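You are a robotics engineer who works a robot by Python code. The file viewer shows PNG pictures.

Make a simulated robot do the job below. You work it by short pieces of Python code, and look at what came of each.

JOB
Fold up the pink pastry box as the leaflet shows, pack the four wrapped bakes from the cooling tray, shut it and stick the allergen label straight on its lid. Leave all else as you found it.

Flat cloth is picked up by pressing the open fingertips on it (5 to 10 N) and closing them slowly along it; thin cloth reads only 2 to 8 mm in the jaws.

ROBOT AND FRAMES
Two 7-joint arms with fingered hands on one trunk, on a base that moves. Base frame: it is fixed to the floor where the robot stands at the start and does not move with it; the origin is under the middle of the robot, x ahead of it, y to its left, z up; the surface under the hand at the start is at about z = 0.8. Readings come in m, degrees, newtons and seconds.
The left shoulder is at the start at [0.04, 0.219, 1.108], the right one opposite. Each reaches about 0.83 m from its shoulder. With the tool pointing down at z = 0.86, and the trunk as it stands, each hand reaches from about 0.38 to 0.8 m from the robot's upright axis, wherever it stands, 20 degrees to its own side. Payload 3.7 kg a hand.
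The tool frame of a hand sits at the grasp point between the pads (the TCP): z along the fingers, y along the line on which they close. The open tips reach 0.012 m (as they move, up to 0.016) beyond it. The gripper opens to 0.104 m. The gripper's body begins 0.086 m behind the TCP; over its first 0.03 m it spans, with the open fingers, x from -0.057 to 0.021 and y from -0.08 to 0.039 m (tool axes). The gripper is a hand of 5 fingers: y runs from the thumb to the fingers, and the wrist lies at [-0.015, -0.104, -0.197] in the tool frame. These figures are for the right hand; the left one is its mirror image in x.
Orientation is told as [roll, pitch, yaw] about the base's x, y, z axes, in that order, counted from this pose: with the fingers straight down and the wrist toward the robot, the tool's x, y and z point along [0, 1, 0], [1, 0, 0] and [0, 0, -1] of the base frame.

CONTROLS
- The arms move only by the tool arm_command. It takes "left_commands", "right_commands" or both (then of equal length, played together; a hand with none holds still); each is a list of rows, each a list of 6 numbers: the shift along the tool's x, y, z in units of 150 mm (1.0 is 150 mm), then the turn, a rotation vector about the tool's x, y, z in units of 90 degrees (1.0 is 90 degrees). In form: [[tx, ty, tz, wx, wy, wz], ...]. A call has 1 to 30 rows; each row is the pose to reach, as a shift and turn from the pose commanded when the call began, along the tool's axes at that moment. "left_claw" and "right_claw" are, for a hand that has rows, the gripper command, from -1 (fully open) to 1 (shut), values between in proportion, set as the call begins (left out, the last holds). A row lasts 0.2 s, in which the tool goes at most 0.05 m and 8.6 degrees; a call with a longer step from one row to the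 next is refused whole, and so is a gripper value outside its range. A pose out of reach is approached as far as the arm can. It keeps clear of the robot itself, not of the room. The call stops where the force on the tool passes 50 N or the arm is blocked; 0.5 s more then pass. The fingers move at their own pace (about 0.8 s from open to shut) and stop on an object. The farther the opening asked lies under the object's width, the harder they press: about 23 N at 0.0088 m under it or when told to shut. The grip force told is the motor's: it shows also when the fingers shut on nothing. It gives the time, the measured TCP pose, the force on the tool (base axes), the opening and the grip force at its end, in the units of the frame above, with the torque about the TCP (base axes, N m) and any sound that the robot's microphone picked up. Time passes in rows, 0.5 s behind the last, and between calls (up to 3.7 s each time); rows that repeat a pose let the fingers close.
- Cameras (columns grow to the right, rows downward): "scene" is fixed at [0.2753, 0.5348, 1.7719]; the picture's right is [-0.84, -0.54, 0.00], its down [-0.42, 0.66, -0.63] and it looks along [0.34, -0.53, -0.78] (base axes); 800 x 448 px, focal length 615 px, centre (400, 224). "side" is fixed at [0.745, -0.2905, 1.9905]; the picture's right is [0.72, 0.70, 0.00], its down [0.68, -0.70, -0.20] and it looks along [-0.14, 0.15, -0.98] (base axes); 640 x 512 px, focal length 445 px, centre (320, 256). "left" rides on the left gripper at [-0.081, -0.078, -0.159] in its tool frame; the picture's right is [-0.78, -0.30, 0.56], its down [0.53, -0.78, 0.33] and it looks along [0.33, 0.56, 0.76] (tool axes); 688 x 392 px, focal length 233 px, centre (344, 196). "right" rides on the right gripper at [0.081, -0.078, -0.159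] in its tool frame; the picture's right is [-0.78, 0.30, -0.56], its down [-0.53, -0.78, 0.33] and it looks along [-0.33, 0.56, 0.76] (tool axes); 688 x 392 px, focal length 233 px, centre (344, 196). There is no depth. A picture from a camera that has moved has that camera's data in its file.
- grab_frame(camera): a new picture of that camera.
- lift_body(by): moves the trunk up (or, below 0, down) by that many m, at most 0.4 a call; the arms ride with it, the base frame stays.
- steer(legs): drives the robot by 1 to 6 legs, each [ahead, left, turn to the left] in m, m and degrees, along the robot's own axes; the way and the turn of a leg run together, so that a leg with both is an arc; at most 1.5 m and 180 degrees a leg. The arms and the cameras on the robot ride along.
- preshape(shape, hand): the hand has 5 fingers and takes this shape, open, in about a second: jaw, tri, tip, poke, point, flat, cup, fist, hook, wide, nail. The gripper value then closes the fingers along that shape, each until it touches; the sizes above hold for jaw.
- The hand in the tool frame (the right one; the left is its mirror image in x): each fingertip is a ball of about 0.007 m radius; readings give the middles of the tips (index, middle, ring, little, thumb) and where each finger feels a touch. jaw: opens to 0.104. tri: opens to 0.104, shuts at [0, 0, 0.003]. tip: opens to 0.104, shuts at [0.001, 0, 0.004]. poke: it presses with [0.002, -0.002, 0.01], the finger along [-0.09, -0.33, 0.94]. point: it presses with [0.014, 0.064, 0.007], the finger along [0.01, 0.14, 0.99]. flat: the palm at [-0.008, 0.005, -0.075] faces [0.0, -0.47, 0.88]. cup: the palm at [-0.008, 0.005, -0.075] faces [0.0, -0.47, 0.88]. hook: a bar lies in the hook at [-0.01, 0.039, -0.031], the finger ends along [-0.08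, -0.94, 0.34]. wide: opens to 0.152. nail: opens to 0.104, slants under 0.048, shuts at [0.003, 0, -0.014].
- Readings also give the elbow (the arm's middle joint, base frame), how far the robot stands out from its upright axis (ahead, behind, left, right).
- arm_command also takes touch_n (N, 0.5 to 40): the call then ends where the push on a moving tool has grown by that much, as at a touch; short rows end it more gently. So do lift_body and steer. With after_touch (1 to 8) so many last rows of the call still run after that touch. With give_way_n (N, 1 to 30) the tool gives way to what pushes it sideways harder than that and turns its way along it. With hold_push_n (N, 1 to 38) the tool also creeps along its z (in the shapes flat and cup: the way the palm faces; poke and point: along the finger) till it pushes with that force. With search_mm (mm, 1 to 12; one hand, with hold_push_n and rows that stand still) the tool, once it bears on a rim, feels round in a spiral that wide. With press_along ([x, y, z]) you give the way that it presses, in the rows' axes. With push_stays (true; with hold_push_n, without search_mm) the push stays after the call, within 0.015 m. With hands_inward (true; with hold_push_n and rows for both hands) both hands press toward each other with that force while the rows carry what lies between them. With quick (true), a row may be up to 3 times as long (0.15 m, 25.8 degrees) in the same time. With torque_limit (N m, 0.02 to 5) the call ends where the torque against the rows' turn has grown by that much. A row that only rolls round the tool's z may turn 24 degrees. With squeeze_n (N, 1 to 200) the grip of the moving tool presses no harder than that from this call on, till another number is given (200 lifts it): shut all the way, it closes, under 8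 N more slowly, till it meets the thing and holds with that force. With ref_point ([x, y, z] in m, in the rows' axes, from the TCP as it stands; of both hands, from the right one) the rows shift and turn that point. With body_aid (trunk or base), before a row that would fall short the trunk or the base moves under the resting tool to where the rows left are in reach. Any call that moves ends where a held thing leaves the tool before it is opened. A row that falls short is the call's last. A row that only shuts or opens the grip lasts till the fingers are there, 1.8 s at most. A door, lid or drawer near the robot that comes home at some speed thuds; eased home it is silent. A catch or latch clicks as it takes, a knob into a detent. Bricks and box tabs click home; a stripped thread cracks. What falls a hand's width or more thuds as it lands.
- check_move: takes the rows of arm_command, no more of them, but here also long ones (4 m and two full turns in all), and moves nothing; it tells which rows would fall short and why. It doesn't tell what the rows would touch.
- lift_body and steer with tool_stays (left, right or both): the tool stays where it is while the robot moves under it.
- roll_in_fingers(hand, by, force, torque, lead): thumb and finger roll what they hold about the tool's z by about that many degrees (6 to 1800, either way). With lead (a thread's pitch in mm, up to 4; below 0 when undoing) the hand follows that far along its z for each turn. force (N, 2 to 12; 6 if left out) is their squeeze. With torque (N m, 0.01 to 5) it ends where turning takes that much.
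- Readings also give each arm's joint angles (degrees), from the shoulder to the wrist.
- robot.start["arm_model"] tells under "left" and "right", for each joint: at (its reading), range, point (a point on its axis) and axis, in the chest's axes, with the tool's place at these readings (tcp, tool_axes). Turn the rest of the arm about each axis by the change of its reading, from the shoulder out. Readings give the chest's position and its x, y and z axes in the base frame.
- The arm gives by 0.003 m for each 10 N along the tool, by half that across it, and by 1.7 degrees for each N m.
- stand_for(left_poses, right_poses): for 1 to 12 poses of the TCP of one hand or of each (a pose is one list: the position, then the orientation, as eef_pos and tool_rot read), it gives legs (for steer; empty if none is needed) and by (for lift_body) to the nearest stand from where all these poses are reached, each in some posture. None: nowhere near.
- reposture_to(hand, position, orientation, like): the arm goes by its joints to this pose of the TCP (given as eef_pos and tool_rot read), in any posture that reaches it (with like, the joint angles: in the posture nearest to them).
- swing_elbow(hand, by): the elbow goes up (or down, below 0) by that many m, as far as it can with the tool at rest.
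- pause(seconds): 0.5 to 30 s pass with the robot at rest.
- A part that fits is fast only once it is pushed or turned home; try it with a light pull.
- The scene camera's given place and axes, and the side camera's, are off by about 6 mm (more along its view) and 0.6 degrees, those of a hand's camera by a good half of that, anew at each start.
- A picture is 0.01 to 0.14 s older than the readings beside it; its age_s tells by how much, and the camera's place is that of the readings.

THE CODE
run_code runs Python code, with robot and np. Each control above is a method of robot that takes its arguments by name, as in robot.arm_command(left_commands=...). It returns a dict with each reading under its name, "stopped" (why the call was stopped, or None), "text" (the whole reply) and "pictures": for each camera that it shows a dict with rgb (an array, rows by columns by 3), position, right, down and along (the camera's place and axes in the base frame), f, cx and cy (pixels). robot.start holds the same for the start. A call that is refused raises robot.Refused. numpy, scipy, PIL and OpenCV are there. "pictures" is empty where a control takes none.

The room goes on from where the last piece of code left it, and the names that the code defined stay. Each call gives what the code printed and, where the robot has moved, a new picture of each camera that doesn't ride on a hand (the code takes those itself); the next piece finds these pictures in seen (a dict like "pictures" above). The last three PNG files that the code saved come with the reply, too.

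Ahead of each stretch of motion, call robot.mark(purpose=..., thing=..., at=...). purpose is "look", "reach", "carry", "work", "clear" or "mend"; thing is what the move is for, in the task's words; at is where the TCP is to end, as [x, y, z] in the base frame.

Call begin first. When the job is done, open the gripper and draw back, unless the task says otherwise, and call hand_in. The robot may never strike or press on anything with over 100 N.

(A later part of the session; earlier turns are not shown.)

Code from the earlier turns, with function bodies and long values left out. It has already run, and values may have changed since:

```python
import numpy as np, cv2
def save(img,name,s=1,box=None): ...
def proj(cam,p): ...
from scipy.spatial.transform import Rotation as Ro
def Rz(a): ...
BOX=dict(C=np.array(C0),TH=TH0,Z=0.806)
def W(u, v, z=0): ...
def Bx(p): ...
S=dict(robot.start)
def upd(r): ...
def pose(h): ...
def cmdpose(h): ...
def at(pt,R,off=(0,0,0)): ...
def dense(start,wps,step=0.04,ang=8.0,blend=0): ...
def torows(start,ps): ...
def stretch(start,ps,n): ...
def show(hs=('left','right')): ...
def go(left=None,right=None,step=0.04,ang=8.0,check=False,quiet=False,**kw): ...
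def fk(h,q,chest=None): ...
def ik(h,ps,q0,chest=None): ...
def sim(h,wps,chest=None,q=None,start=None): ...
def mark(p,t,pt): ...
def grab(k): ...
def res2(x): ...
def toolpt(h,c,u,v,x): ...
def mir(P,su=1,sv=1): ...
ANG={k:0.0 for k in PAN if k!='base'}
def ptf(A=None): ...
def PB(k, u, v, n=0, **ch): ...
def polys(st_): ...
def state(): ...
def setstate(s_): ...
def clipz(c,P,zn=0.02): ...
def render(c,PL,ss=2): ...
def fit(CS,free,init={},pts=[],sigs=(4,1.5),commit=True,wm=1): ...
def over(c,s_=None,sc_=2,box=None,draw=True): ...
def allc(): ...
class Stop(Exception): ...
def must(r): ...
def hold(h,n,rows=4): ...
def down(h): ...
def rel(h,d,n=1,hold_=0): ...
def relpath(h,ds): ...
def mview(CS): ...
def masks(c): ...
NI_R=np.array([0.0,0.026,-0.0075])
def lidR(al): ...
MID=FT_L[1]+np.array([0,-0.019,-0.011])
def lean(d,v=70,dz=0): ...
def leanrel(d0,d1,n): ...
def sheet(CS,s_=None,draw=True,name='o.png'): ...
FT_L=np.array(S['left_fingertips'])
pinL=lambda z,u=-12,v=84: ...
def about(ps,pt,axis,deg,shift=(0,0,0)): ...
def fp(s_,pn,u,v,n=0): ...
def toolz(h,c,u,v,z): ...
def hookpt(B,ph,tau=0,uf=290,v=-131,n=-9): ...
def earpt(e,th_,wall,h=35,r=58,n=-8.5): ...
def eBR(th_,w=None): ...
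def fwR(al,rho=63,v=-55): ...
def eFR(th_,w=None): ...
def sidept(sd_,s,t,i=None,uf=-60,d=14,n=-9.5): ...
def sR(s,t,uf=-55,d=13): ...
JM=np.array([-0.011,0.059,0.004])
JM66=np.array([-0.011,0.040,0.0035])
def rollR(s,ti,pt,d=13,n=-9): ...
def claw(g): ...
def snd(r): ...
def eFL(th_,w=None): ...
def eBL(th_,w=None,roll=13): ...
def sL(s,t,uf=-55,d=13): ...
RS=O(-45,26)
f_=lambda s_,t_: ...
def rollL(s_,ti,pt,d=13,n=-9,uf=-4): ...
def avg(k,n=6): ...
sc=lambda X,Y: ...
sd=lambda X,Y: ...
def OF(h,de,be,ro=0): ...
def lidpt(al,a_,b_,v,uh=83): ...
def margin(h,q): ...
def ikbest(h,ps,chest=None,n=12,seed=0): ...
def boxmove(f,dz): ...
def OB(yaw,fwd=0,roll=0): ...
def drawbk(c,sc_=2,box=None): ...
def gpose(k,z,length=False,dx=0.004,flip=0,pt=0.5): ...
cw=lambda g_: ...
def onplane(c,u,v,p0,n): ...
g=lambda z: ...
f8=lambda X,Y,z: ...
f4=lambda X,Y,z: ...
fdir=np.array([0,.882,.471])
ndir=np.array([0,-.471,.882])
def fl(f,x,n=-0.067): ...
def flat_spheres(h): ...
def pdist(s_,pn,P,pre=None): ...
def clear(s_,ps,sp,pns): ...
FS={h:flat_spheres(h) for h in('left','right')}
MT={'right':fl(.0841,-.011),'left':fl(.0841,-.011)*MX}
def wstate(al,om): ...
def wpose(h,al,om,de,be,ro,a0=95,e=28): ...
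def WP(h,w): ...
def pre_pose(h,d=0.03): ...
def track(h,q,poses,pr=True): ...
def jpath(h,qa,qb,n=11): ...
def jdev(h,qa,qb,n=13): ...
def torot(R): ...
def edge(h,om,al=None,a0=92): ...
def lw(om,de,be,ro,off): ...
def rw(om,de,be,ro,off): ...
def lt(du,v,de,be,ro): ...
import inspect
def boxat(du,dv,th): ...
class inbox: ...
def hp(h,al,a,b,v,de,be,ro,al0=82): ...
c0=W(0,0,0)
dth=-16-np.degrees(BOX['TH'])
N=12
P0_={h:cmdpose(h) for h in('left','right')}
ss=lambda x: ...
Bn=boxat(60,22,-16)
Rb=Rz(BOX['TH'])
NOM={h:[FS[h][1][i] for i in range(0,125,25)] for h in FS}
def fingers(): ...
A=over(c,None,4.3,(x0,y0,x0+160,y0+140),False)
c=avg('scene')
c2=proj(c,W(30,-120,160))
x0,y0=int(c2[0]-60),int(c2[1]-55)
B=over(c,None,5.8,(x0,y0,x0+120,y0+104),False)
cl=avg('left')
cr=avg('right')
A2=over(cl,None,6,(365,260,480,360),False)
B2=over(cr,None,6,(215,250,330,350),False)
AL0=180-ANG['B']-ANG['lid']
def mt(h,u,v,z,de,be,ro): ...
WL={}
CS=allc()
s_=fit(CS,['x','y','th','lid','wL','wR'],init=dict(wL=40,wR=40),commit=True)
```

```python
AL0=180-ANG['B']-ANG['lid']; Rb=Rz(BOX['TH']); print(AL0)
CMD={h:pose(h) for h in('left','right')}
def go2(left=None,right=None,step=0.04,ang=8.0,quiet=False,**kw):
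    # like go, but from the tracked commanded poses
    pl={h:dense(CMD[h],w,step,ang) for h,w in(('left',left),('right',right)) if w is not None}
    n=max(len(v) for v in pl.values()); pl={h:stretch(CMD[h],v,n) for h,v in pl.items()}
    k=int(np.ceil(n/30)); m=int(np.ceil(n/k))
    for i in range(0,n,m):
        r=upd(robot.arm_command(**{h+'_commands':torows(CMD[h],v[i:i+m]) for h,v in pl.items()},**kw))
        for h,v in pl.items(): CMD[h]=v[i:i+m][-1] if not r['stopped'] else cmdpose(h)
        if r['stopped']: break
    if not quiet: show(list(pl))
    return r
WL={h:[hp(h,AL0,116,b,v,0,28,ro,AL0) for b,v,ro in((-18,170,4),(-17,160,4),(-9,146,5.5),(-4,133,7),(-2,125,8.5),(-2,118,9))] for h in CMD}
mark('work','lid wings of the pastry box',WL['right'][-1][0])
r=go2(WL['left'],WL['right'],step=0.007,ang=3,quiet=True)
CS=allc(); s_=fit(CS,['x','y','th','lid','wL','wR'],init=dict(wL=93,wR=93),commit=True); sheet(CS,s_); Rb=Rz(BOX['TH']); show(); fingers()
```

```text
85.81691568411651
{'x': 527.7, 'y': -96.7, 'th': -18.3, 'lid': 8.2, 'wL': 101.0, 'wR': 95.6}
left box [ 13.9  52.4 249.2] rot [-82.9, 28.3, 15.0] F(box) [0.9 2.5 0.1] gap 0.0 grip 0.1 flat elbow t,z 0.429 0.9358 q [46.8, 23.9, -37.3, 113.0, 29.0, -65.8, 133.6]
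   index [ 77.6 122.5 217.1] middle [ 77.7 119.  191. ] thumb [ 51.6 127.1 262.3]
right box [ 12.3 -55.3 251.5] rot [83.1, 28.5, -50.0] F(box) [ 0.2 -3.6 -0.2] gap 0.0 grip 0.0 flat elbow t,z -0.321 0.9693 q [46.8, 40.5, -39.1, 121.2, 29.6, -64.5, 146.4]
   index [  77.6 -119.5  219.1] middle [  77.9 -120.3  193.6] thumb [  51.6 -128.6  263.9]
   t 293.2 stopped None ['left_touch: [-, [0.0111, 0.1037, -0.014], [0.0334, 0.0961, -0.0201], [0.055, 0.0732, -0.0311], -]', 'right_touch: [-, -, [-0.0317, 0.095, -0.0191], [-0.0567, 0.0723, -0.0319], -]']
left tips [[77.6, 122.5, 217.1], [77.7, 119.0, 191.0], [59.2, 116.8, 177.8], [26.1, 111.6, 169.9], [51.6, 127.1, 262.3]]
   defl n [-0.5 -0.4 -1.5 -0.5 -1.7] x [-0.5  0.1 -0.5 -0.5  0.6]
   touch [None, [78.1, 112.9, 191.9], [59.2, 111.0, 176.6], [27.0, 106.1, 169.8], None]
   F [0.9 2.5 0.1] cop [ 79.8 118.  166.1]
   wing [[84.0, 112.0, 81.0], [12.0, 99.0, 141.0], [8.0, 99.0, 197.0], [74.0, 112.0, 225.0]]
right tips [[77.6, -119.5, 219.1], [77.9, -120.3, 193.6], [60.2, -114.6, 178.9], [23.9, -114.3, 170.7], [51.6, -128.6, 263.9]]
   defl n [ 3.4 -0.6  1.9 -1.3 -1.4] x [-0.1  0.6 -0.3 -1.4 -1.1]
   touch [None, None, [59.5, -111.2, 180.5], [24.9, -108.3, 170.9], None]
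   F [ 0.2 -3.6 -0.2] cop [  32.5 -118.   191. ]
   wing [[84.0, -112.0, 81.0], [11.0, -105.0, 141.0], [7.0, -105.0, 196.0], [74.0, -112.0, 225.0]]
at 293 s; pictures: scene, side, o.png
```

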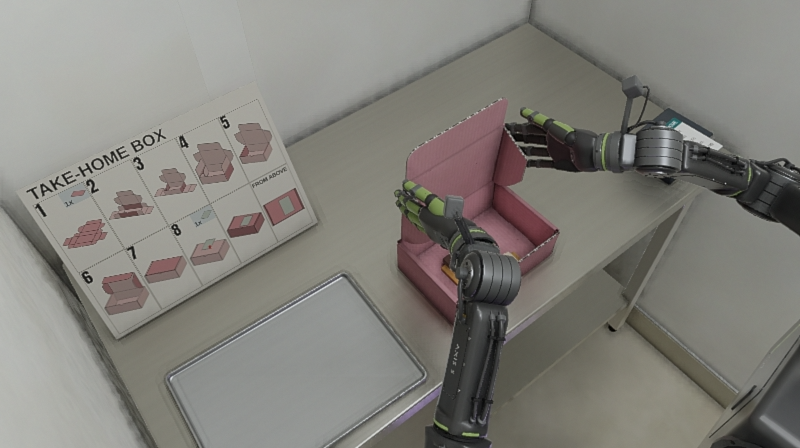

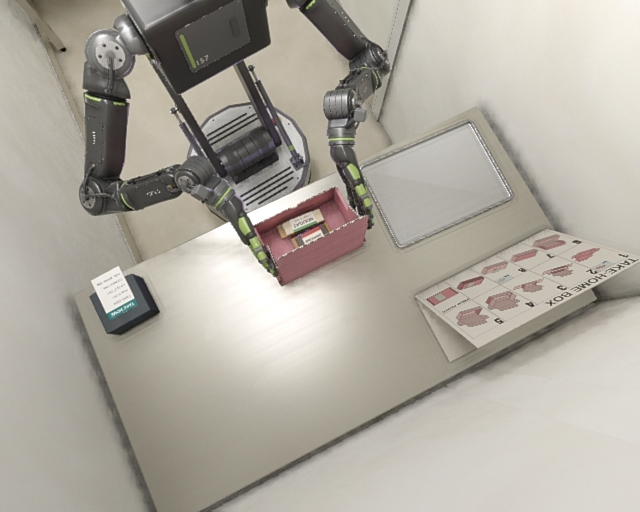

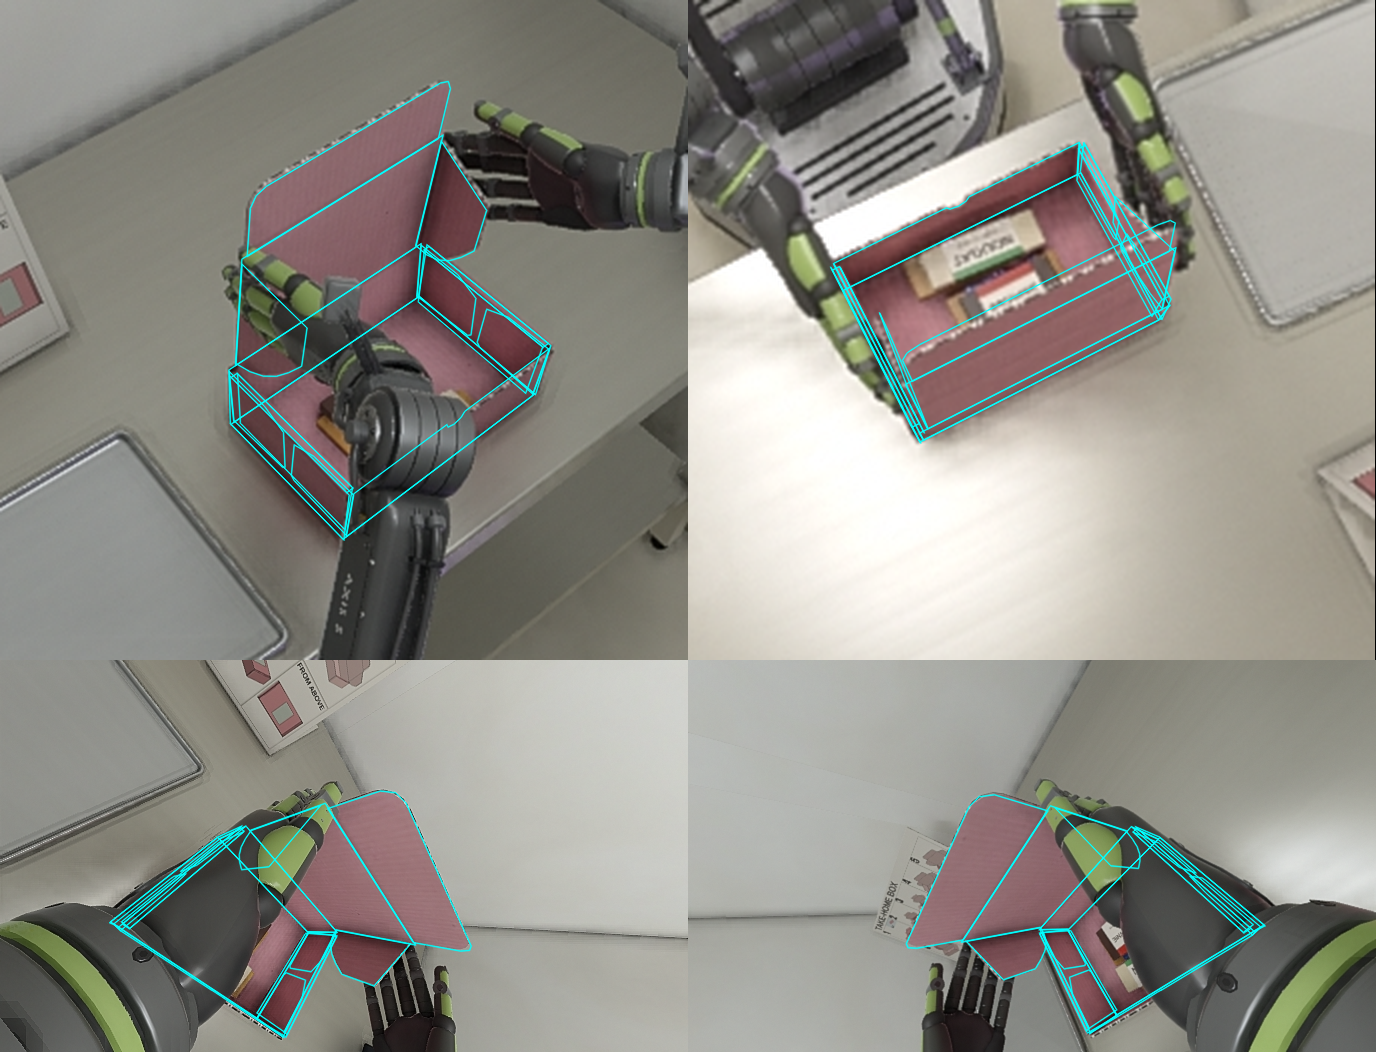

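```python
AL0=180-ANG['B']-ANG['lid']; Hg=fp(state(),'lid',157,0); print(AL0,np.round(Bx(Hg),1))
for h in CMD: print(h,'cmd mid',np.round(Bx(CMD[h][0]+CMD[h][1]@MT[h]),1),'meas nominal',np.round(Bx(pose(h)[0]+pose(h)[1]@MT[h]),1))
def sq(h,ps,d,dro):
    sg=1 if h=='left' else -1; m=ps[0]+ps[1]@MT[h]; f=ps[1]@fdir
    Rm=Ro.from_rotvec(f*np.radians(dro)*(-sg)).as_matrix()
    return (m+Rm@(ps[0]-m)-sg*Rb@[0,d/1000,0],Rm@ps[1])
def low(h,al,k=1.0,d=3.2,dro=-2):
    ps=sq(h,CMD[h],d,dro); rg=ps[0]+ps[1]@NOM[h][2]
    ps2=about(ps,Hg,[0,-1,0],AL0-al); rg2=ps2[0]+ps2[1]@NOM[h][2]
    return about(ps2,rg2,[0,-1,0],-(1-k)*(AL0-al))
for k in(1.0,0.75):
  WL={h:[sq(h,CMD[h],3.2,-2)]+[low(h,al,k) for al in(80,72,64,56,49,42,36)] for h in CMD}
  for h in WL:
    sim(h,WL[h][3::2]); p,R=WL[h][-1]; print('   tips',np.round([Bx(p+R@t) for t in NOM[h]],1).tolist())
    print('  ',clear(wstate(36,96),WL[h][-1],FS[h],['lid','tuck','t'+h[0].upper(),'F']))
  r=robot.check_move(**{h+'_commands':torows(CMD[h],WL[h]) for h in WL}); print(r['text'])
```

```text
85.82798214458917 [84.4 -0.  77.8]
left cmd mid [ 75.8 116.2 193.8] meas nominal [ 77.  118.6 191.6]
right cmd mid [  78.1 -119.8  193.8] meas nominal [  77.  -119.6  193.5]
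left [ 24.  26. -37. 122.   2. -40. 132.] err 0.0 elbow [0.24 0.37 0.87] t 0.43
left [  6.  18. -29. 117. -14. -12. 125.] err 0.0 elbow [0.15 0.35 0.83] t 0.38
left [ -2.  10. -22. 104. -17.  16. 114.] err 0.0 elbow [0.1  0.32 0.81] t 0.33
   tips [[-28.6, 115.8, 162.8], [-9.8, 113.0, 146.0], [-11.0, 110.2, 123.1], [-26.4, 107.1, 92.4], [-82.4, 119.1, 172.5]]
   {'lid': (np.float64(-7.0), 'middle', 0, [273.0, 113.0, 0.0]), 'tuck': (np.float64(5.3), 'index', 11, [304.0, 116.0, 7.0]), 'tL': (np.float64(-0.8), 'little', 53, [-77.0, 216.0, -2.0]), 'F': (np.float64(-7.9), 'little', 59, [-157.0, 109.0, -2.0])}
right [ 21.  40. -36. 129.  -9. -44. 150.] err 0.0 elbow [ 0.04 -0.37  0.9 ] t -0.33
right [ -2.  24. -23. 123. -33. -15. 145.] err 0.0 elbow [-0.04 -0.27  0.84] t -0.27
right [-11.   6.  -9. 111. -34.  17. 127.] err 0.0 elbow [-0.06 -0.17  0.81] t -0.18
   tips [[-27.0, -119.4, 164.6], [-8.3, -116.6, 147.8], [-9.5, -114.2, 124.9], [-24.9, -111.8, 94.1], [-80.8, -123.2, 174.4]]
   {'lid': (np.float64(-3.4), 'middle', 4, [275.0, -117.0, 1.0]), 'tuck': (np.float64(7.4), 'index', 11, [304.0, -120.0, 5.0]), 'tR': (np.float64(-5.3), 'little', 56, [-79.0, -210.0, -3.0]), 'F': (np.float64(-7.0), 'little', 59, [-159.0, -115.0, -0.0])}
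every row is in reach
left fingertips at the last pose, as now bent (base frame): [[0.536, 0.022, 0.964], [0.554, 0.014, 0.947], [0.552, 0.012, 0.924], [0.536, 0.012, 0.894], [0.488, 0.042, 0.973]]
right fingertips at the last pose, as now bent (base frame): [[0.465, -0.197, 0.966], [0.483, -0.204, 0.948], [0.483, -0.201, 0.926], [0.469, -0.194, 0.895], [0.413, -0.188, 0.975]]
left [ 28.  27. -38. 123.   8. -48. 133.] err 0.0 elbow [0.26 0.37 0.88] t 0.44
left [ 13.  24. -34. 122.  -8. -29. 131.] err 0.0 elbow [0.19 0.37 0.84] t 0.42
left [  1.  17. -28. 115. -17.  -7. 125.] err 0.0 elbow [0.13 0.35 0.82] t 0.37
   tips [[-19.6, 115.8, 165.6], [-4.9, 113.0, 145.2], [-11.0, 110.2, 123.1], [-32.7, 107.1, 96.4], [-70.1, 119.1, 186.8]]
   {'lid': (np.float64(-7.0), 'middle', 4, [272.0, 113.0, 1.0]), 'tuck': (np.float64(3.0), 'index', 22, [308.0, 116.0, 6.0]), 'tL': (np.float64(10.0), 'little', 46, [-79.0, 216.0, -17.0]), 'F': (np.float64(8.5), 'little', 50, [-174.0, 109.0, 0.0])}
right [ 26.  42. -38. 130.   0. -50. 150.] err 0.0 elbow [ 0.06 -0.38  0.92] t -0.33
right [  9.  36. -33. 129. -24. -34. 152.] err 0.0 elbow [-0.   -0.34  0.87] t -0.32
right [ -7.  21. -20. 122. -39. -10. 147.] err 0.0 elbow [-0.06 -0.25  0.83] t -0.26
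   tips [[-18.0, -119.4, 167.5], [-3.4, -116.6, 147.0], [-9.5, -114.2, 124.9], [-31.2, -111.8, 98.1], [-68.4, -123.2, 188.6]]
   {'lid': (np.float64(-3.3), 'middle', 4, [272.0, -117.0, -2.0]), 'tuck': (np.float64(5.8), 'index', 22, [307.0, -120.0, 4.0]), 'tR': (np.float64(10.0), 'little', 46, [-78.0, -210.0, -19.0]), 'F': (np.float64(10.1), 'little', 53, [-176.0, -114.0, -1.0])}
every row is in reach
left fingertips at the last pose, as now bent (base frame): [[0.544, 0.019, 0.967], [0.559, 0.012, 0.946], [0.552, 0.012, 0.924], [0.53, 0.014, 0.897], [0.499, 0.038, 0.987]]
right fingertips at the last pose, as now bent (base frame): [[0.473, -0.199, 0.969], [0.487, -0.205, 0.948], [0.483, -0.201, 0.926], [0.463, -0.192, 0.899], [0.425, -0.192, 0.988]]
at 293 s; pictures: scene, side
```

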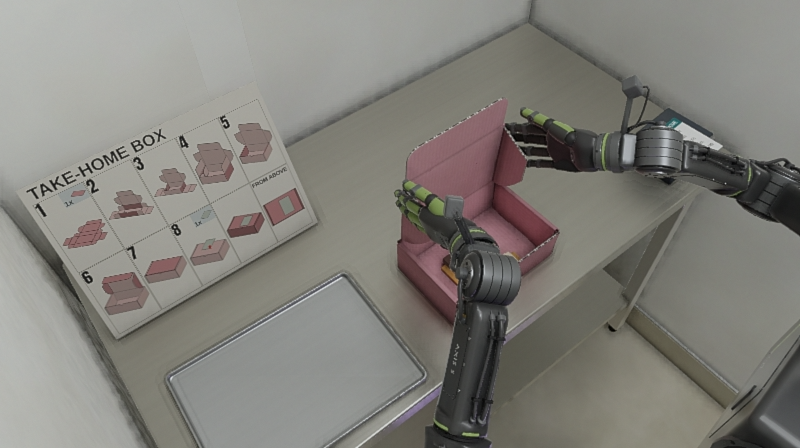

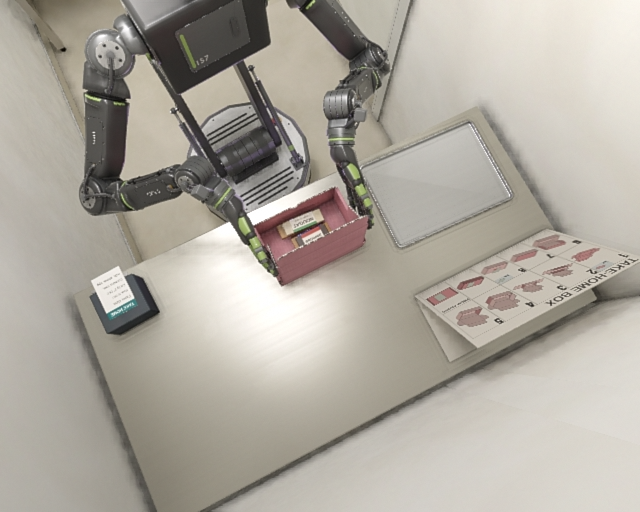

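```python
k=0.72
WL={h:[sq(h,CMD[h],3.6,-2)]*2+[low(h,al,k,3.6) for al in(84,80,75,70,65,60,55,50,45,40,37,35.5)] for h in CMD}
mark('work','lid of the pastry box, wings inside',WL['right'][-1][0])
r=upd(robot.arm_command(**{h+'_commands':torows(CMD[h],WL[h]+WL[h][-1:]*2) for h in WL}))
for h in WL: CMD[h]=WL[h][-1]
CS=allc(); s_=fit(CS,['x','y','th','B','lid','wL','wR'],init=dict(lid=180-86-38,wL=95,wR=95),commit=True); sheet(CS,s_); Rb=Rz(BOX['TH']); show(); fingers()
```

```text
{'x': 524.8, 'y': -96.6, 'th': -17.9, 'B': 86.9, 'lid': 52.6, 'wL': 100.5, 'wR': 93.8}
left box [-88.3  49.3 152.6] rot [-99.9, -4.7, 11.2] F(box) [-0.1  5.9  2.1] gap 0.0 grip 0.0 flat elbow t,z 0.379 0.8254 q [1.6, 18.1, -28.8, 116.5, -23.2, -9.8, 131.5]
   index [-17.7 119.9 168.7] middle [ -3.3 117.  147.5] thumb [-66.4 122.6 188.9]
right box [-88.7 -51.1 153.4] rot [99.6, -4.6, -46.6] F(box) [-2.4 -6.3  1.6] gap 0.0 grip 0.1 flat elbow t,z -0.256 0.8286 q [-6.7, 21.2, -21.1, 122.7, -38.3, -12.2, 145.8]
   index [ -18.3 -122.8  168.6] middle [  -3.  -118.2  148.5] thumb [ -66.2 -123.7  189.4]
   t 297.1 stopped None ['left_touch: [[-0.0096, 0.093, -0.0196], [0.0108, 0.1051, -0.0154], [0.0327, 0.0952, -0.0182], -, -]', 'right_touch: [-, [-0.0114, 0.1037, -0.0161], [-0.0335, 0.0959, -0.019], -, -]']
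left tips [[-17.7, 119.9, 168.7], [-3.3, 117.0, 147.5], [-9.4, 112.7, 123.2], [-31.4, 111.2, 99.0], [-66.4, 122.6, 188.9]]
   defl n [-1.2 -0.7  0.8 -0.5 -1.7] x [-1.1 -0.4  2.  -0.5  0.6]
   touch [[-18.0, 112.5, 166.3], [-2.3, 112.4, 148.0], [-8.9, 107.6, 125.2], None, None]
   F [-0.1  5.9  2.1] cop [  1.3 118.  149.8]
   wing [[81.0, 112.0, 80.0], [-13.0, 99.0, 70.0], [-55.0, 99.0, 107.0], [-29.0, 112.0, 174.0]]
right tips [[-18.3, -122.8, 168.6], [-3.0, -118.2, 148.5], [-8.7, -115.2, 124.1], [-32.5, -113.4, 97.7], [-66.2, -123.7, 189.4]]
   defl n [-2.9 -0.6 -0.3 -1.3 -1.4] x [ 0.5  0.6 -1.8 -1.4 -1.1]
   touch [None, [-3.8, -113.5, 147.8], [-8.6, -109.9, 125.0], None, None]
   F [-2.4 -6.3  1.6] cop [ -30.2 -118.   136. ]
   wing [[81.0, -112.0, 80.0], [-13.0, -107.0, 70.0], [-56.0, -107.0, 106.0], [-29.0, -112.0, 174.0]]
at 297 s; pictures: scene, side, o.png
```

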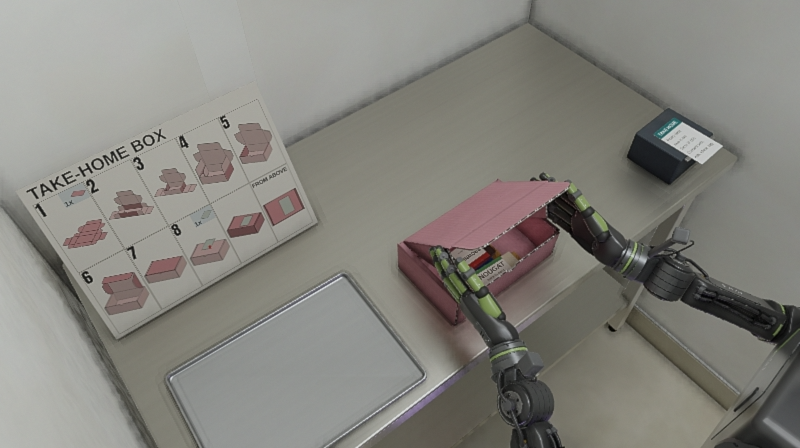

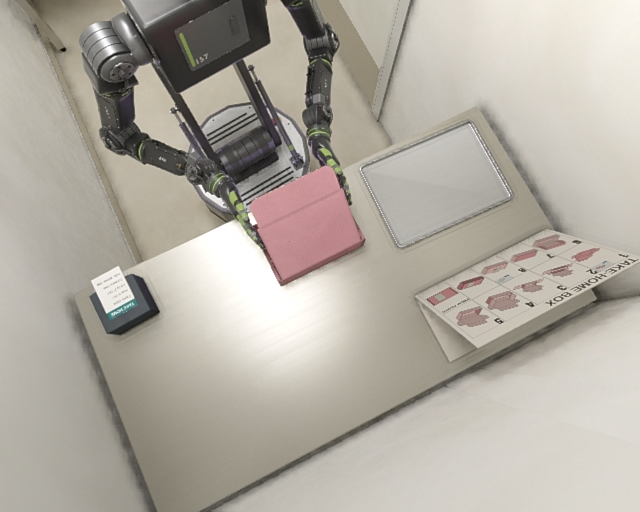

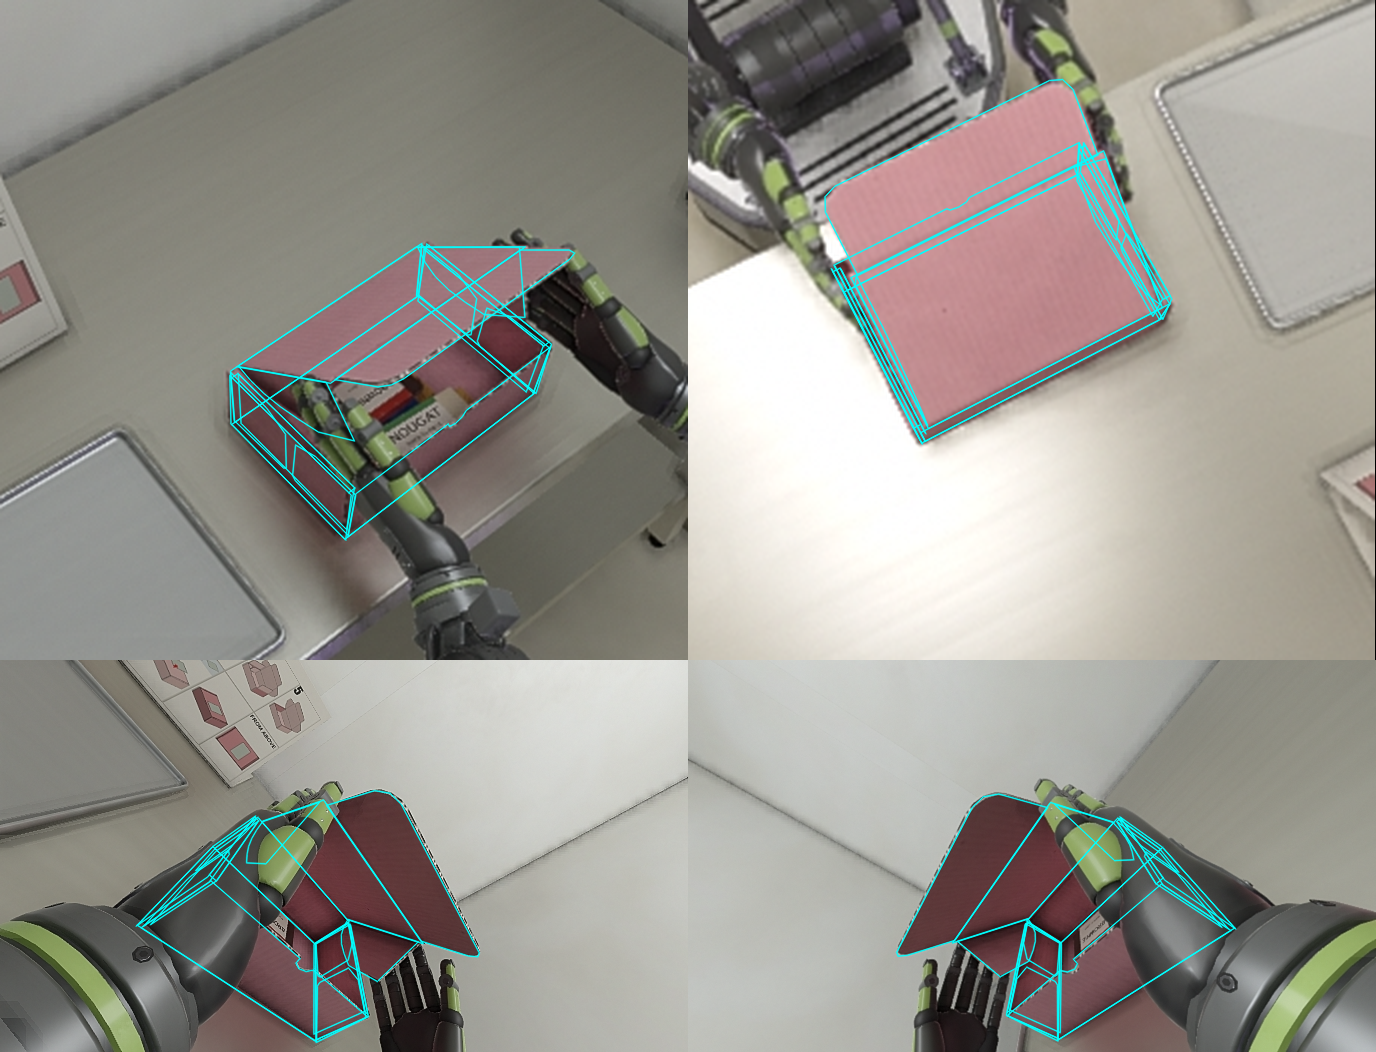

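```python
AL1=180-ANG['B']-ANG['lid']; Hg=fp(state(),'lid',157,0); print(AL1,np.round(Bx(Hg),1))
def low2(h,dal,rot):
    ps=CMD[h]; m=ps[0]+ps[1]@MT[h]; m2=about((m,ps[1]),Hg,[0,-1,0],dal)[0]
    return about((ps[0]+m2-m,ps[1]),m2,[0,-1,0],rot)
for dal,rot in((5,0),(6,-3),(7,-5)):
  for h in CMD:
    ps=low2(h,dal,rot); print(dal,rot,h,clear(wstate(AL1-dal,96),ps,FS[h],['t'+h[0].upper(),'F','tuck']),np.round([Bx(ps[0]+ps[1]@t) for t in NOM[h]][3],1))
print(JM,JM66,RS if np.size(RS)<10 else '',MID,NI_R,FT_L)
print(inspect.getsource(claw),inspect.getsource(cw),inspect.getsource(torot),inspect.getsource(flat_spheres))
print(robot.start['text'][:3000])
```

```text
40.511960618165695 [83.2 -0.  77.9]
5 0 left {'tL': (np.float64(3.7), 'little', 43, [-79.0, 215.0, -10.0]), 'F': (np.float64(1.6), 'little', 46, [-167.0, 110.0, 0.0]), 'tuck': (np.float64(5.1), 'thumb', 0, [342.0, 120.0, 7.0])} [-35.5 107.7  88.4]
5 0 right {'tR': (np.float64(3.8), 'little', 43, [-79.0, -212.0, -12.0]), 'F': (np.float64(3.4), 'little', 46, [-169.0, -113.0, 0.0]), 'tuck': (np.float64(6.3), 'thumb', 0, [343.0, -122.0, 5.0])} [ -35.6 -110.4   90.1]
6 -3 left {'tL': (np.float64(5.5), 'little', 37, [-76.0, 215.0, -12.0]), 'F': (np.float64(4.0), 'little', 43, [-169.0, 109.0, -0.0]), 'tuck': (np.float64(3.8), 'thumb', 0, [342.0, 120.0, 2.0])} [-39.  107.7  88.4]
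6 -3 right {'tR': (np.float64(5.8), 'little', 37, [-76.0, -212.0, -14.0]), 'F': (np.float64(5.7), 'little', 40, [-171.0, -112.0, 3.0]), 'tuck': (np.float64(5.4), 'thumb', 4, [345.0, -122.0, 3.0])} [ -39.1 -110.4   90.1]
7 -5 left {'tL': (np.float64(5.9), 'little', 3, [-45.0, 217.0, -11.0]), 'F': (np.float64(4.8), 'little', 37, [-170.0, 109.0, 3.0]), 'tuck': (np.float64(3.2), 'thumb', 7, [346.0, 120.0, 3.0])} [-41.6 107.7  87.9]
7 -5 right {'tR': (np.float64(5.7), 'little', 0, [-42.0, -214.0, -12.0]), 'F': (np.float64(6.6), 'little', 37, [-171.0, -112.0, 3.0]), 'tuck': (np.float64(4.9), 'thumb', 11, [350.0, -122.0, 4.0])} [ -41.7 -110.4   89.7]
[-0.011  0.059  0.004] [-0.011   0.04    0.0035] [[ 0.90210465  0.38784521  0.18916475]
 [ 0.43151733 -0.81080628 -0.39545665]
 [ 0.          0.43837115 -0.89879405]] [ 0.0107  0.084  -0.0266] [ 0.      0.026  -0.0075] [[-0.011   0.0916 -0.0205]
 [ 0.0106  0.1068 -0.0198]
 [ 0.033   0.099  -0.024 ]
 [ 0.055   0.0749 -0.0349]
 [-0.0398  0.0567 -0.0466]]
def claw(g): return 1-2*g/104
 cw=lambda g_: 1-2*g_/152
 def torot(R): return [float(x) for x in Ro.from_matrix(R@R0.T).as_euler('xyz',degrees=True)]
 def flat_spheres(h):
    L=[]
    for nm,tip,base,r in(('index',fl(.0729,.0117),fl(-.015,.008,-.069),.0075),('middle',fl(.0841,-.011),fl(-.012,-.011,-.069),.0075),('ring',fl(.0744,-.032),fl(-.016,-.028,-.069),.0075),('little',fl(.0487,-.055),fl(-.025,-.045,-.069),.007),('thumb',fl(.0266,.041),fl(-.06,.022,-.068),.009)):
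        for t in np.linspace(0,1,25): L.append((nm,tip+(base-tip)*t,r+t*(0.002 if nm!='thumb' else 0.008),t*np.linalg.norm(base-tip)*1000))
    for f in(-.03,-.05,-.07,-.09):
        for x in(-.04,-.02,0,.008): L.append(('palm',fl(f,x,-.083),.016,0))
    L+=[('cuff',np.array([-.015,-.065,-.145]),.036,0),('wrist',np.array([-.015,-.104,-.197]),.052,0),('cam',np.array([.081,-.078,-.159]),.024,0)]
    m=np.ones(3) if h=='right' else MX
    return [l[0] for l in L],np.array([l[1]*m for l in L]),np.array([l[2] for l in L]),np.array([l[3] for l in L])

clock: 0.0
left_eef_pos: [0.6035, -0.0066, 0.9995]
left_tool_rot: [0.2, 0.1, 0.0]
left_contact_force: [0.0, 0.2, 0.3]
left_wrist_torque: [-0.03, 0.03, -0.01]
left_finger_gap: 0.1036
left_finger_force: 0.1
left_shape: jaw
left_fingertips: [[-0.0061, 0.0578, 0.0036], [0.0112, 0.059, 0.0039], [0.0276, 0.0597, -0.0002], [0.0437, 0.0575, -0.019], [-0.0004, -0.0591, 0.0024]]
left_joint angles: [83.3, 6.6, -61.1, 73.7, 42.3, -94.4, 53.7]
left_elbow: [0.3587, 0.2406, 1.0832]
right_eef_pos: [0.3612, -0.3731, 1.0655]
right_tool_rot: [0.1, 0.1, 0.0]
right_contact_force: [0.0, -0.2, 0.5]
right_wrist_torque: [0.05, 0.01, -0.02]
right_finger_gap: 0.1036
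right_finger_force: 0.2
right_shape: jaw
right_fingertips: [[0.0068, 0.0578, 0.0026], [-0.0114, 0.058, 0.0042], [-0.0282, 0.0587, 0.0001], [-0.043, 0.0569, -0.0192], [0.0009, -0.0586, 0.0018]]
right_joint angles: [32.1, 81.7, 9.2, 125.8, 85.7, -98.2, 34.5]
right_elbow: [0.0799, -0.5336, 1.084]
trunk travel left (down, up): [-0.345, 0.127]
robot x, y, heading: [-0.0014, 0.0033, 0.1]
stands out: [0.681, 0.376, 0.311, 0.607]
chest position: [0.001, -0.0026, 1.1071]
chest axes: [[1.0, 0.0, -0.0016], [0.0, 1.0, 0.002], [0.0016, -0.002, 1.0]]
at 297 s; pictures: none, as the robot has not moved
```

```python
WL={h:[low2(h,2,-1),low2(h,4.5,-2.3),low2(h,6.5,-3.5)] for h in CMD}
mark('work','lid of the pastry box, wings inside',WL['right'][-1][0])
r=upd(robot.arm_command(**{h+'_commands':torows(CMD[h],WL[h]+WL[h][-1:]) for h in WL}))
for h in WL: CMD[h]=WL[h][-1]
show(); CS=allc(); s_=fit(CS,['x','y','th','B','lid'],init=dict(lid=ANG['lid']+6),commit=True); print('alpha',180-ANG['B']-ANG['lid'])
WL={h:[sq(h,CMD[h],-d,0) for d in(3,6,9,13,20,30)] for h in CMD}
mark('clear','lid wings of the pastry box',WL['right'][-1][0])
r=upd(robot.arm_command(**{h+'_commands':torows(CMD[h],WL[h]) for h in WL}))
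for h in WL: CMD[h]=WL[h][-1]
CS=allc(); s_=fit(CS,['x','y','th','B','lid','tuck','wL','wR'],init=dict(lid=ANG['lid']-10,wL=88,wR=88),commit=True); sheet(CS,s_); Rb=Rz(BOX['TH']); show(); print('alpha',180-ANG['B']-ANG['lid'])
```

```text
left box [-94.5  50.  146.8] rot [-98.4, -1.3, 11.5] F(box) [-1.2  5.1  2.4] gap 0.0 grip 0.1 flat elbow t,z 0.386 0.8257 q [1.1, 19.8, -30.2, 119.1, -21.3, -14.8, 131.9]
   index [-23.3 120.8 157. ] middle [-10.7 117.2 136.8] thumb [-70.8 123.7 181.2]
right box [-95.4 -51.6 148. ] rot [98.1, -1.5, -46.4] F(box) [ 0.8 -3.6  0.8] gap 0.0 grip 0.1 flat elbow t,z -0.272 0.8335 q [-6.9, 24.1, -23.3, 125.2, -35.2, -17.2, 145.8]
   index [ -24.  -123.1  158.8] middle [  -9.8 -119.4  138.8] thumb [ -70.6 -124.2  182.4]
   t 298.6 stopped None ['left_touch: [-, [0.0099, 0.1037, -0.0138], [0.032, 0.0937, -0.0179], -, -]', 'right_touch: [-, [-0.0101, 0.104, -0.0155], [-0.0331, 0.0948, -0.0177], -, -]']
{'x': 524.4, 'y': -96.6, 'th': -18.1, 'B': 87.3, 'lid': 58.0}
alpha 34.73792762202196
{'x': 523.4, 'y': -97.3, 'th': -18.3, 'B': 86.5, 'lid': 43.0, 'tuck': -0.1, 'wL': 84.5, 'wR': 86.5}
left box [-92.1  78.  145.7] rot [-98.5, -0.8, 10.3] F(box) [-0.3 -0.1 -0.9] gap 0.0 grip 0.1 flat elbow t,z 0.413 0.8366 q [1.0, 25.2, -27.9, 119.4, -17.0, -12.0, 133.6]
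   index [-19.8 147.8 155. ] middle [ -7.  143.5 133. ] thumb [-67.1 151.5 179.5]
right box [-94.1 -78.7 146.6] rot [98.1, -0.9, -45.7] F(box) [0.9 0.3 0.1] gap 0.0 grip 0.0 flat elbow t,z -0.295 0.8456 q [-9.0, 28.3, -19.2, 125.7, -31.9, -14.1, 147.5]
   index [ -21.2 -148.9  156.3] middle [  -7.9 -142.3  134.4] thumb [ -67.6 -151.   180.4]
   t 300.9 stopped None []
alpha 50.484111050485104
at 301 s; pictures: scene, side, o.png
```

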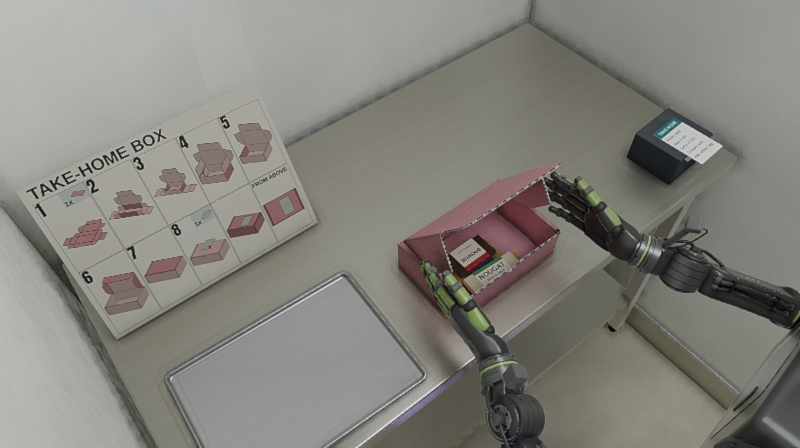

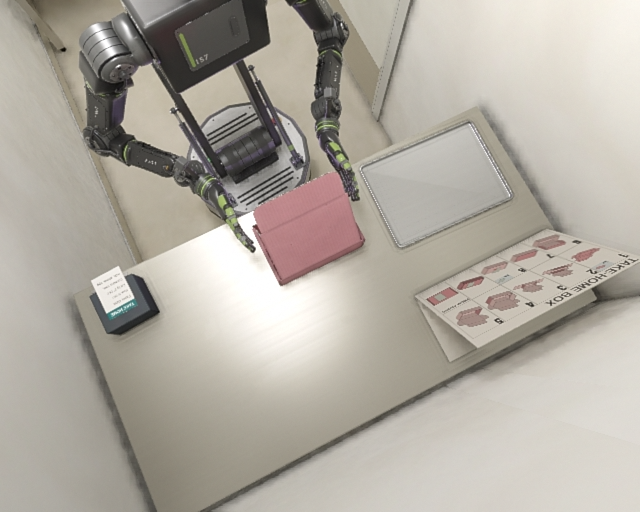

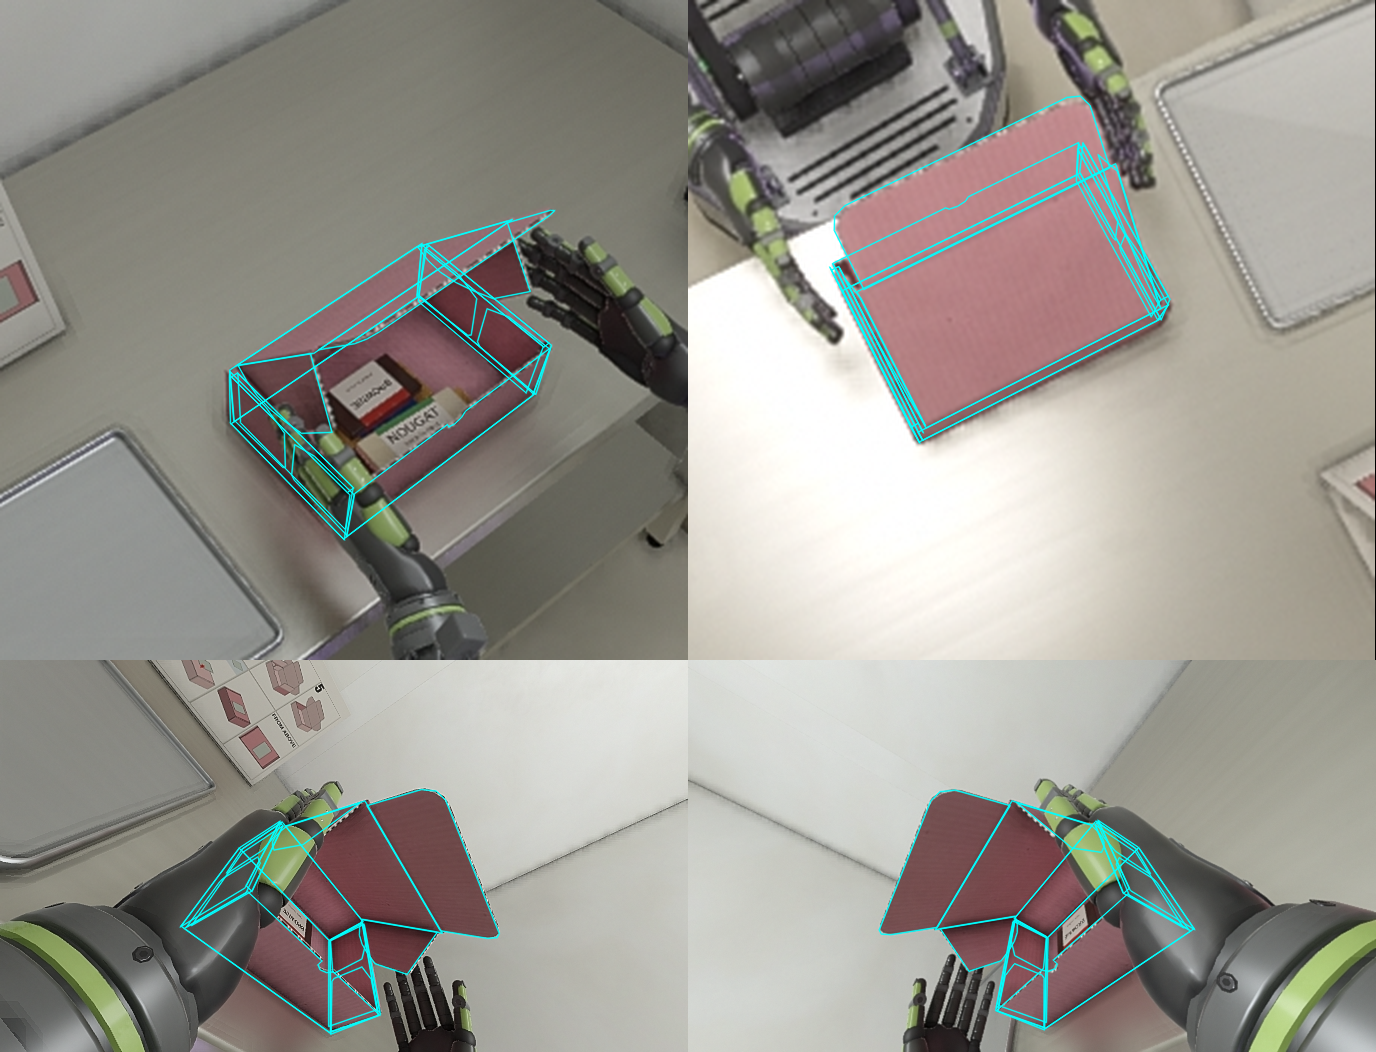

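```python
CS={k:avg(k) for k in('scene','side','left','right')}
s_=fit(CS,['x','y','th','B','F','lid','tuck'],commit=True); Rb=Rz(BOX['TH'])
AL2=180-ANG['B']-ANG['lid']; Hg=Bx(fp(state(),'lid',157,0)); print(AL2,Hg,'F top',Bx(fp(state(),'F',-157,40)))
def Rfn(f,n):
    f=np.array(f,float); f/=np.linalg.norm(f); n=np.array(n,float); n-=f*(n@f); n/=np.linalg.norm(n)
    y=0.882*f-0.471*n; z=0.471*f+0.882*n; y/=np.linalg.norm(y); z/=np.linalg.norm(z)
    return Rz(BOX['TH'])@np.stack([np.cross(y,z),y,z],1)
def RT(ga,de,ro=0):
    ga,de,ro=np.radians([ga,de,ro]); n=np.array([np.cos(ga),0,-np.sin(ga)]); e=np.array([np.sin(ga),0,np.cos(ga)])
    f=np.cos(de)*e+np.sin(de)*np.array([0,1,0]); return Rfn(f,np.cos(ro)*n+np.sin(ro)*np.cross(f,n))
def LT(al,de,be):
    al,de,be=np.radians([al,de,be]); e=np.array([np.cos(al),0,-np.sin(al)]); N=np.array([np.sin(al),0,np.cos(al)])
    g=np.cos(de)*e-np.sin(de)*np.array([0,1,0]); return Rfn(np.cos(be)*g-np.sin(be)*N,-N)
def tk(al,ta,d,n=0,v=0):  # point on the tuck, n outward
    al,t=np.radians([al,al-ta]); return W(Hg[0]-154*np.cos(al)-d*np.cos(t)+n*np.sin(t),v,Hg[2]+154*np.sin(al)+d*np.sin(t)+n*np.cos(t))
def ts(al,ta): return dict(state(),rx=0,ry=0,dz=0,lid=180-al-ANG['B'],tuck=ta,wL=88,wR=88)
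RG=NOM['right'][2]
def redge(al,ta,ga,de=40,o=22,up=0,v=-8):
    R=RT(ga,de,2); g=np.radians(ga); e=Rb@[np.sin(g),0,np.cos(g)]; n=Rb@[np.cos(g),0,-np.sin(g)]
    return at(tk(al,ta,74,0,v)+(e*o-n*(7+up))/1000,R,RG)
def rface(al,ta,ga,d,de=40,up=0,v=-8): return at(tk(al,ta,d,8+up,v),RT(ga,de,2),RG)
def llid(al,up,a=75,v=20,de=42,be=24,k=0.6): return at(lidpt(al,a,-8-up,v,uh=Hg[0]),LT(35+k*(al-35),de,be),MT['left'])
PH=[(AL2,0,redge(AL2,0,68),llid(AL2,4)),(47,30,redge(47,30,68),llid(AL2,4)),(45,65,redge(45,65,70),llid(47,2)),(38,90,rface(38,90,76,49),llid(38,0)),(31,102,rface(31,102,82,46),llid(31,0)),(21,102,rface(21,102,85,42),llid(21,0))]
def hh(pl,pr):
    A=FS['left'][1]@pl[1].T+pl[0]; B=FS['right'][1]@pr[1].T+pr[0]
    D=np.linalg.norm(A[:,None]-B[None],axis=2)-FS['left'][2][:,None]-FS['right'][2][None]; i,j=np.unravel_index(D.argmin(),D.shape); return round(D.min()*1000),FS['left'][0][i],FS['right'][0][j]
for al,ta,pr,pl in PH:
    print(al,ta,'ring',np.round(Bx(pr[0]+pr[1]@RG)),'L',np.round(Bx(pl[0]+pl[1]@MT['left'])),hh(pl,pr))
    print('    R',{k:(float(v[0]),v[1],v[2]) for k,v in clear(ts(al,ta),pr,FS['right'],['tuck','F','lid']).items()},'L',{k:(float(v[0]),v[1],v[2]) for k,v in clear(ts(al,ta),pl,FS['left'],['lid','tuck']).items()})
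sim('right',[p[2] for p in PH]); sim('left',[p[3] for p in PH]+[llid(0,0)])
```

```text
{'x': 522.7, 'y': -96.8, 'th': -18.2, 'B': 85.9, 'F': 91.4, 'lid': 43.8, 'tuck': -0.8}
50.32336834244918 [8.45950832e+01 4.84030209e-14 7.77990684e+01] F top [-77.14776683  40.          77.9780048 ]
50.32336834244918 0 ring [-43.  -8. 268.] L [ 46.  20. 143.] (50, 'thumb', 'middle')
    R {'tuck': (-1.0, 'little', 19), 'F': (152.1, 'thumb', 70), 'lid': (68.7, 'little', 0)} L {'lid': (3.6, 'middle', 0), 'tuck': (17.7, 'thumb', 0)}
47 30 ring [-73.  -8. 227.] L [ 46.  20. 143.] (70, 'thumb', 'middle')
    R {'tuck': (-1.4, 'little', 19), 'F': (128.7, 'little', 65), 'lid': (55.6, 'ring', 0)} L {'lid': (8.0, 'middle', 0), 'tuck': (26.7, 'thumb', 0)}
45 65 ring [-76.  -8. 175.] L [ 41.  20. 140.] (70, 'thumb', 'ring')
    R {'tuck': (-1.8, 'little', 0), 'F': (83.1, 'little', 37), 'lid': (43.6, 'ring', 0)} L {'lid': (4.3, 'middle', 0), 'tuck': (23.5, 'thumb', 0)}
38 90 ring [-73.  -8. 139.] L [ 30.  20. 130.] (67, 'thumb', 'ring')
    R {'tuck': (-0.5, 'ring', 0), 'F': (50.2, 'little', 15), 'lid': (41.0, 'ring', 0)} L {'lid': (-0.3, 'middle', 0), 'tuck': (21.2, 'thumb', 0)}
31 102 ring [-70.  -8. 116.] L [ 24.  20. 123.] (68, 'thumb', 'ring')
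    R {'tuck': (-0.5, 'ring', 0), 'F': (29.0, 'little', 9), 'lid': (38.2, 'ring', 0)} L {'lid': (-0.3, 'middle', 0), 'tuck': (24.7, 'thumb', 0)}
21 102 ring [-74.  -8.  93.] L [ 17.  20. 112.] (67, 'index', 'ring')
    R {'tuck': (-0.5, 'ring', 0), 'F': (6.5, 'little', 0), 'lid': (34.2, 'ring', 0)} L {'lid': (-0.3, 'middle', 0), 'tuck': (30.0, 'thumb', 0)}
right [ 53.  54. -70. 138.  -4. -49.  60.] err 0.0 elbow [ 0.09 -0.43  1.01] t -0.37
right [ 44.  54. -72. 140. -18. -49.  64.] err 0.0 elbow [ 0.06 -0.42  0.99] t -0.38
right [ 37.  53. -73. 135. -26. -46.  68.] err 0.0 elbow [ 0.05 -0.42  0.97] t -0.37
right [ 36.  53. -75. 133. -23. -45.  69.] err 0.0 elbow [ 0.05 -0.41  0.96] t -0.37
right [ 38.  53. -76. 132. -16. -44.  69.] err 0.0 elbow [ 0.05 -0.42  0.97] t -0.37
right [ 36.  53. -77. 131. -15. -44.  70.] err 0.0 elbow [ 0.05 -0.41  0.96] t -0.37
left [ 110.    4. -138.   43.  -13.   80.  162.] err 0.0 elbow [0.38 0.22 1.22] t 0.34
left [ 110.    4. -138.   43.  -13.   80.  162.] err 0.0 elbow [0.38 0.22 1.22] t 0.34
left [ 112.    7. -138.   51.  -14.   75.  162.] err 0.0 elbow [0.38 0.23 1.23] t 0.35
left [ 117.   11. -139.   65.  -16.   62.  162.] err 0.0 elbow [0.37 0.26 1.25] t 0.37
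left [ 119.   13. -140.   73.  -18.   53.  163.] err 0.0 elbow [0.37 0.27 1.27] t 0.38
left [ 121.   15. -142.   83.  -21.   41.  163.] err 0.0 elbow [0.36 0.28 1.27] t 0.39
left [ 120.   18. -144.   96.  -36.   19.  169.] err 7.0 elbow [0.37 0.3  1.27] t 0.41
at 301 s; pictures: none, as the robot has not moved
```

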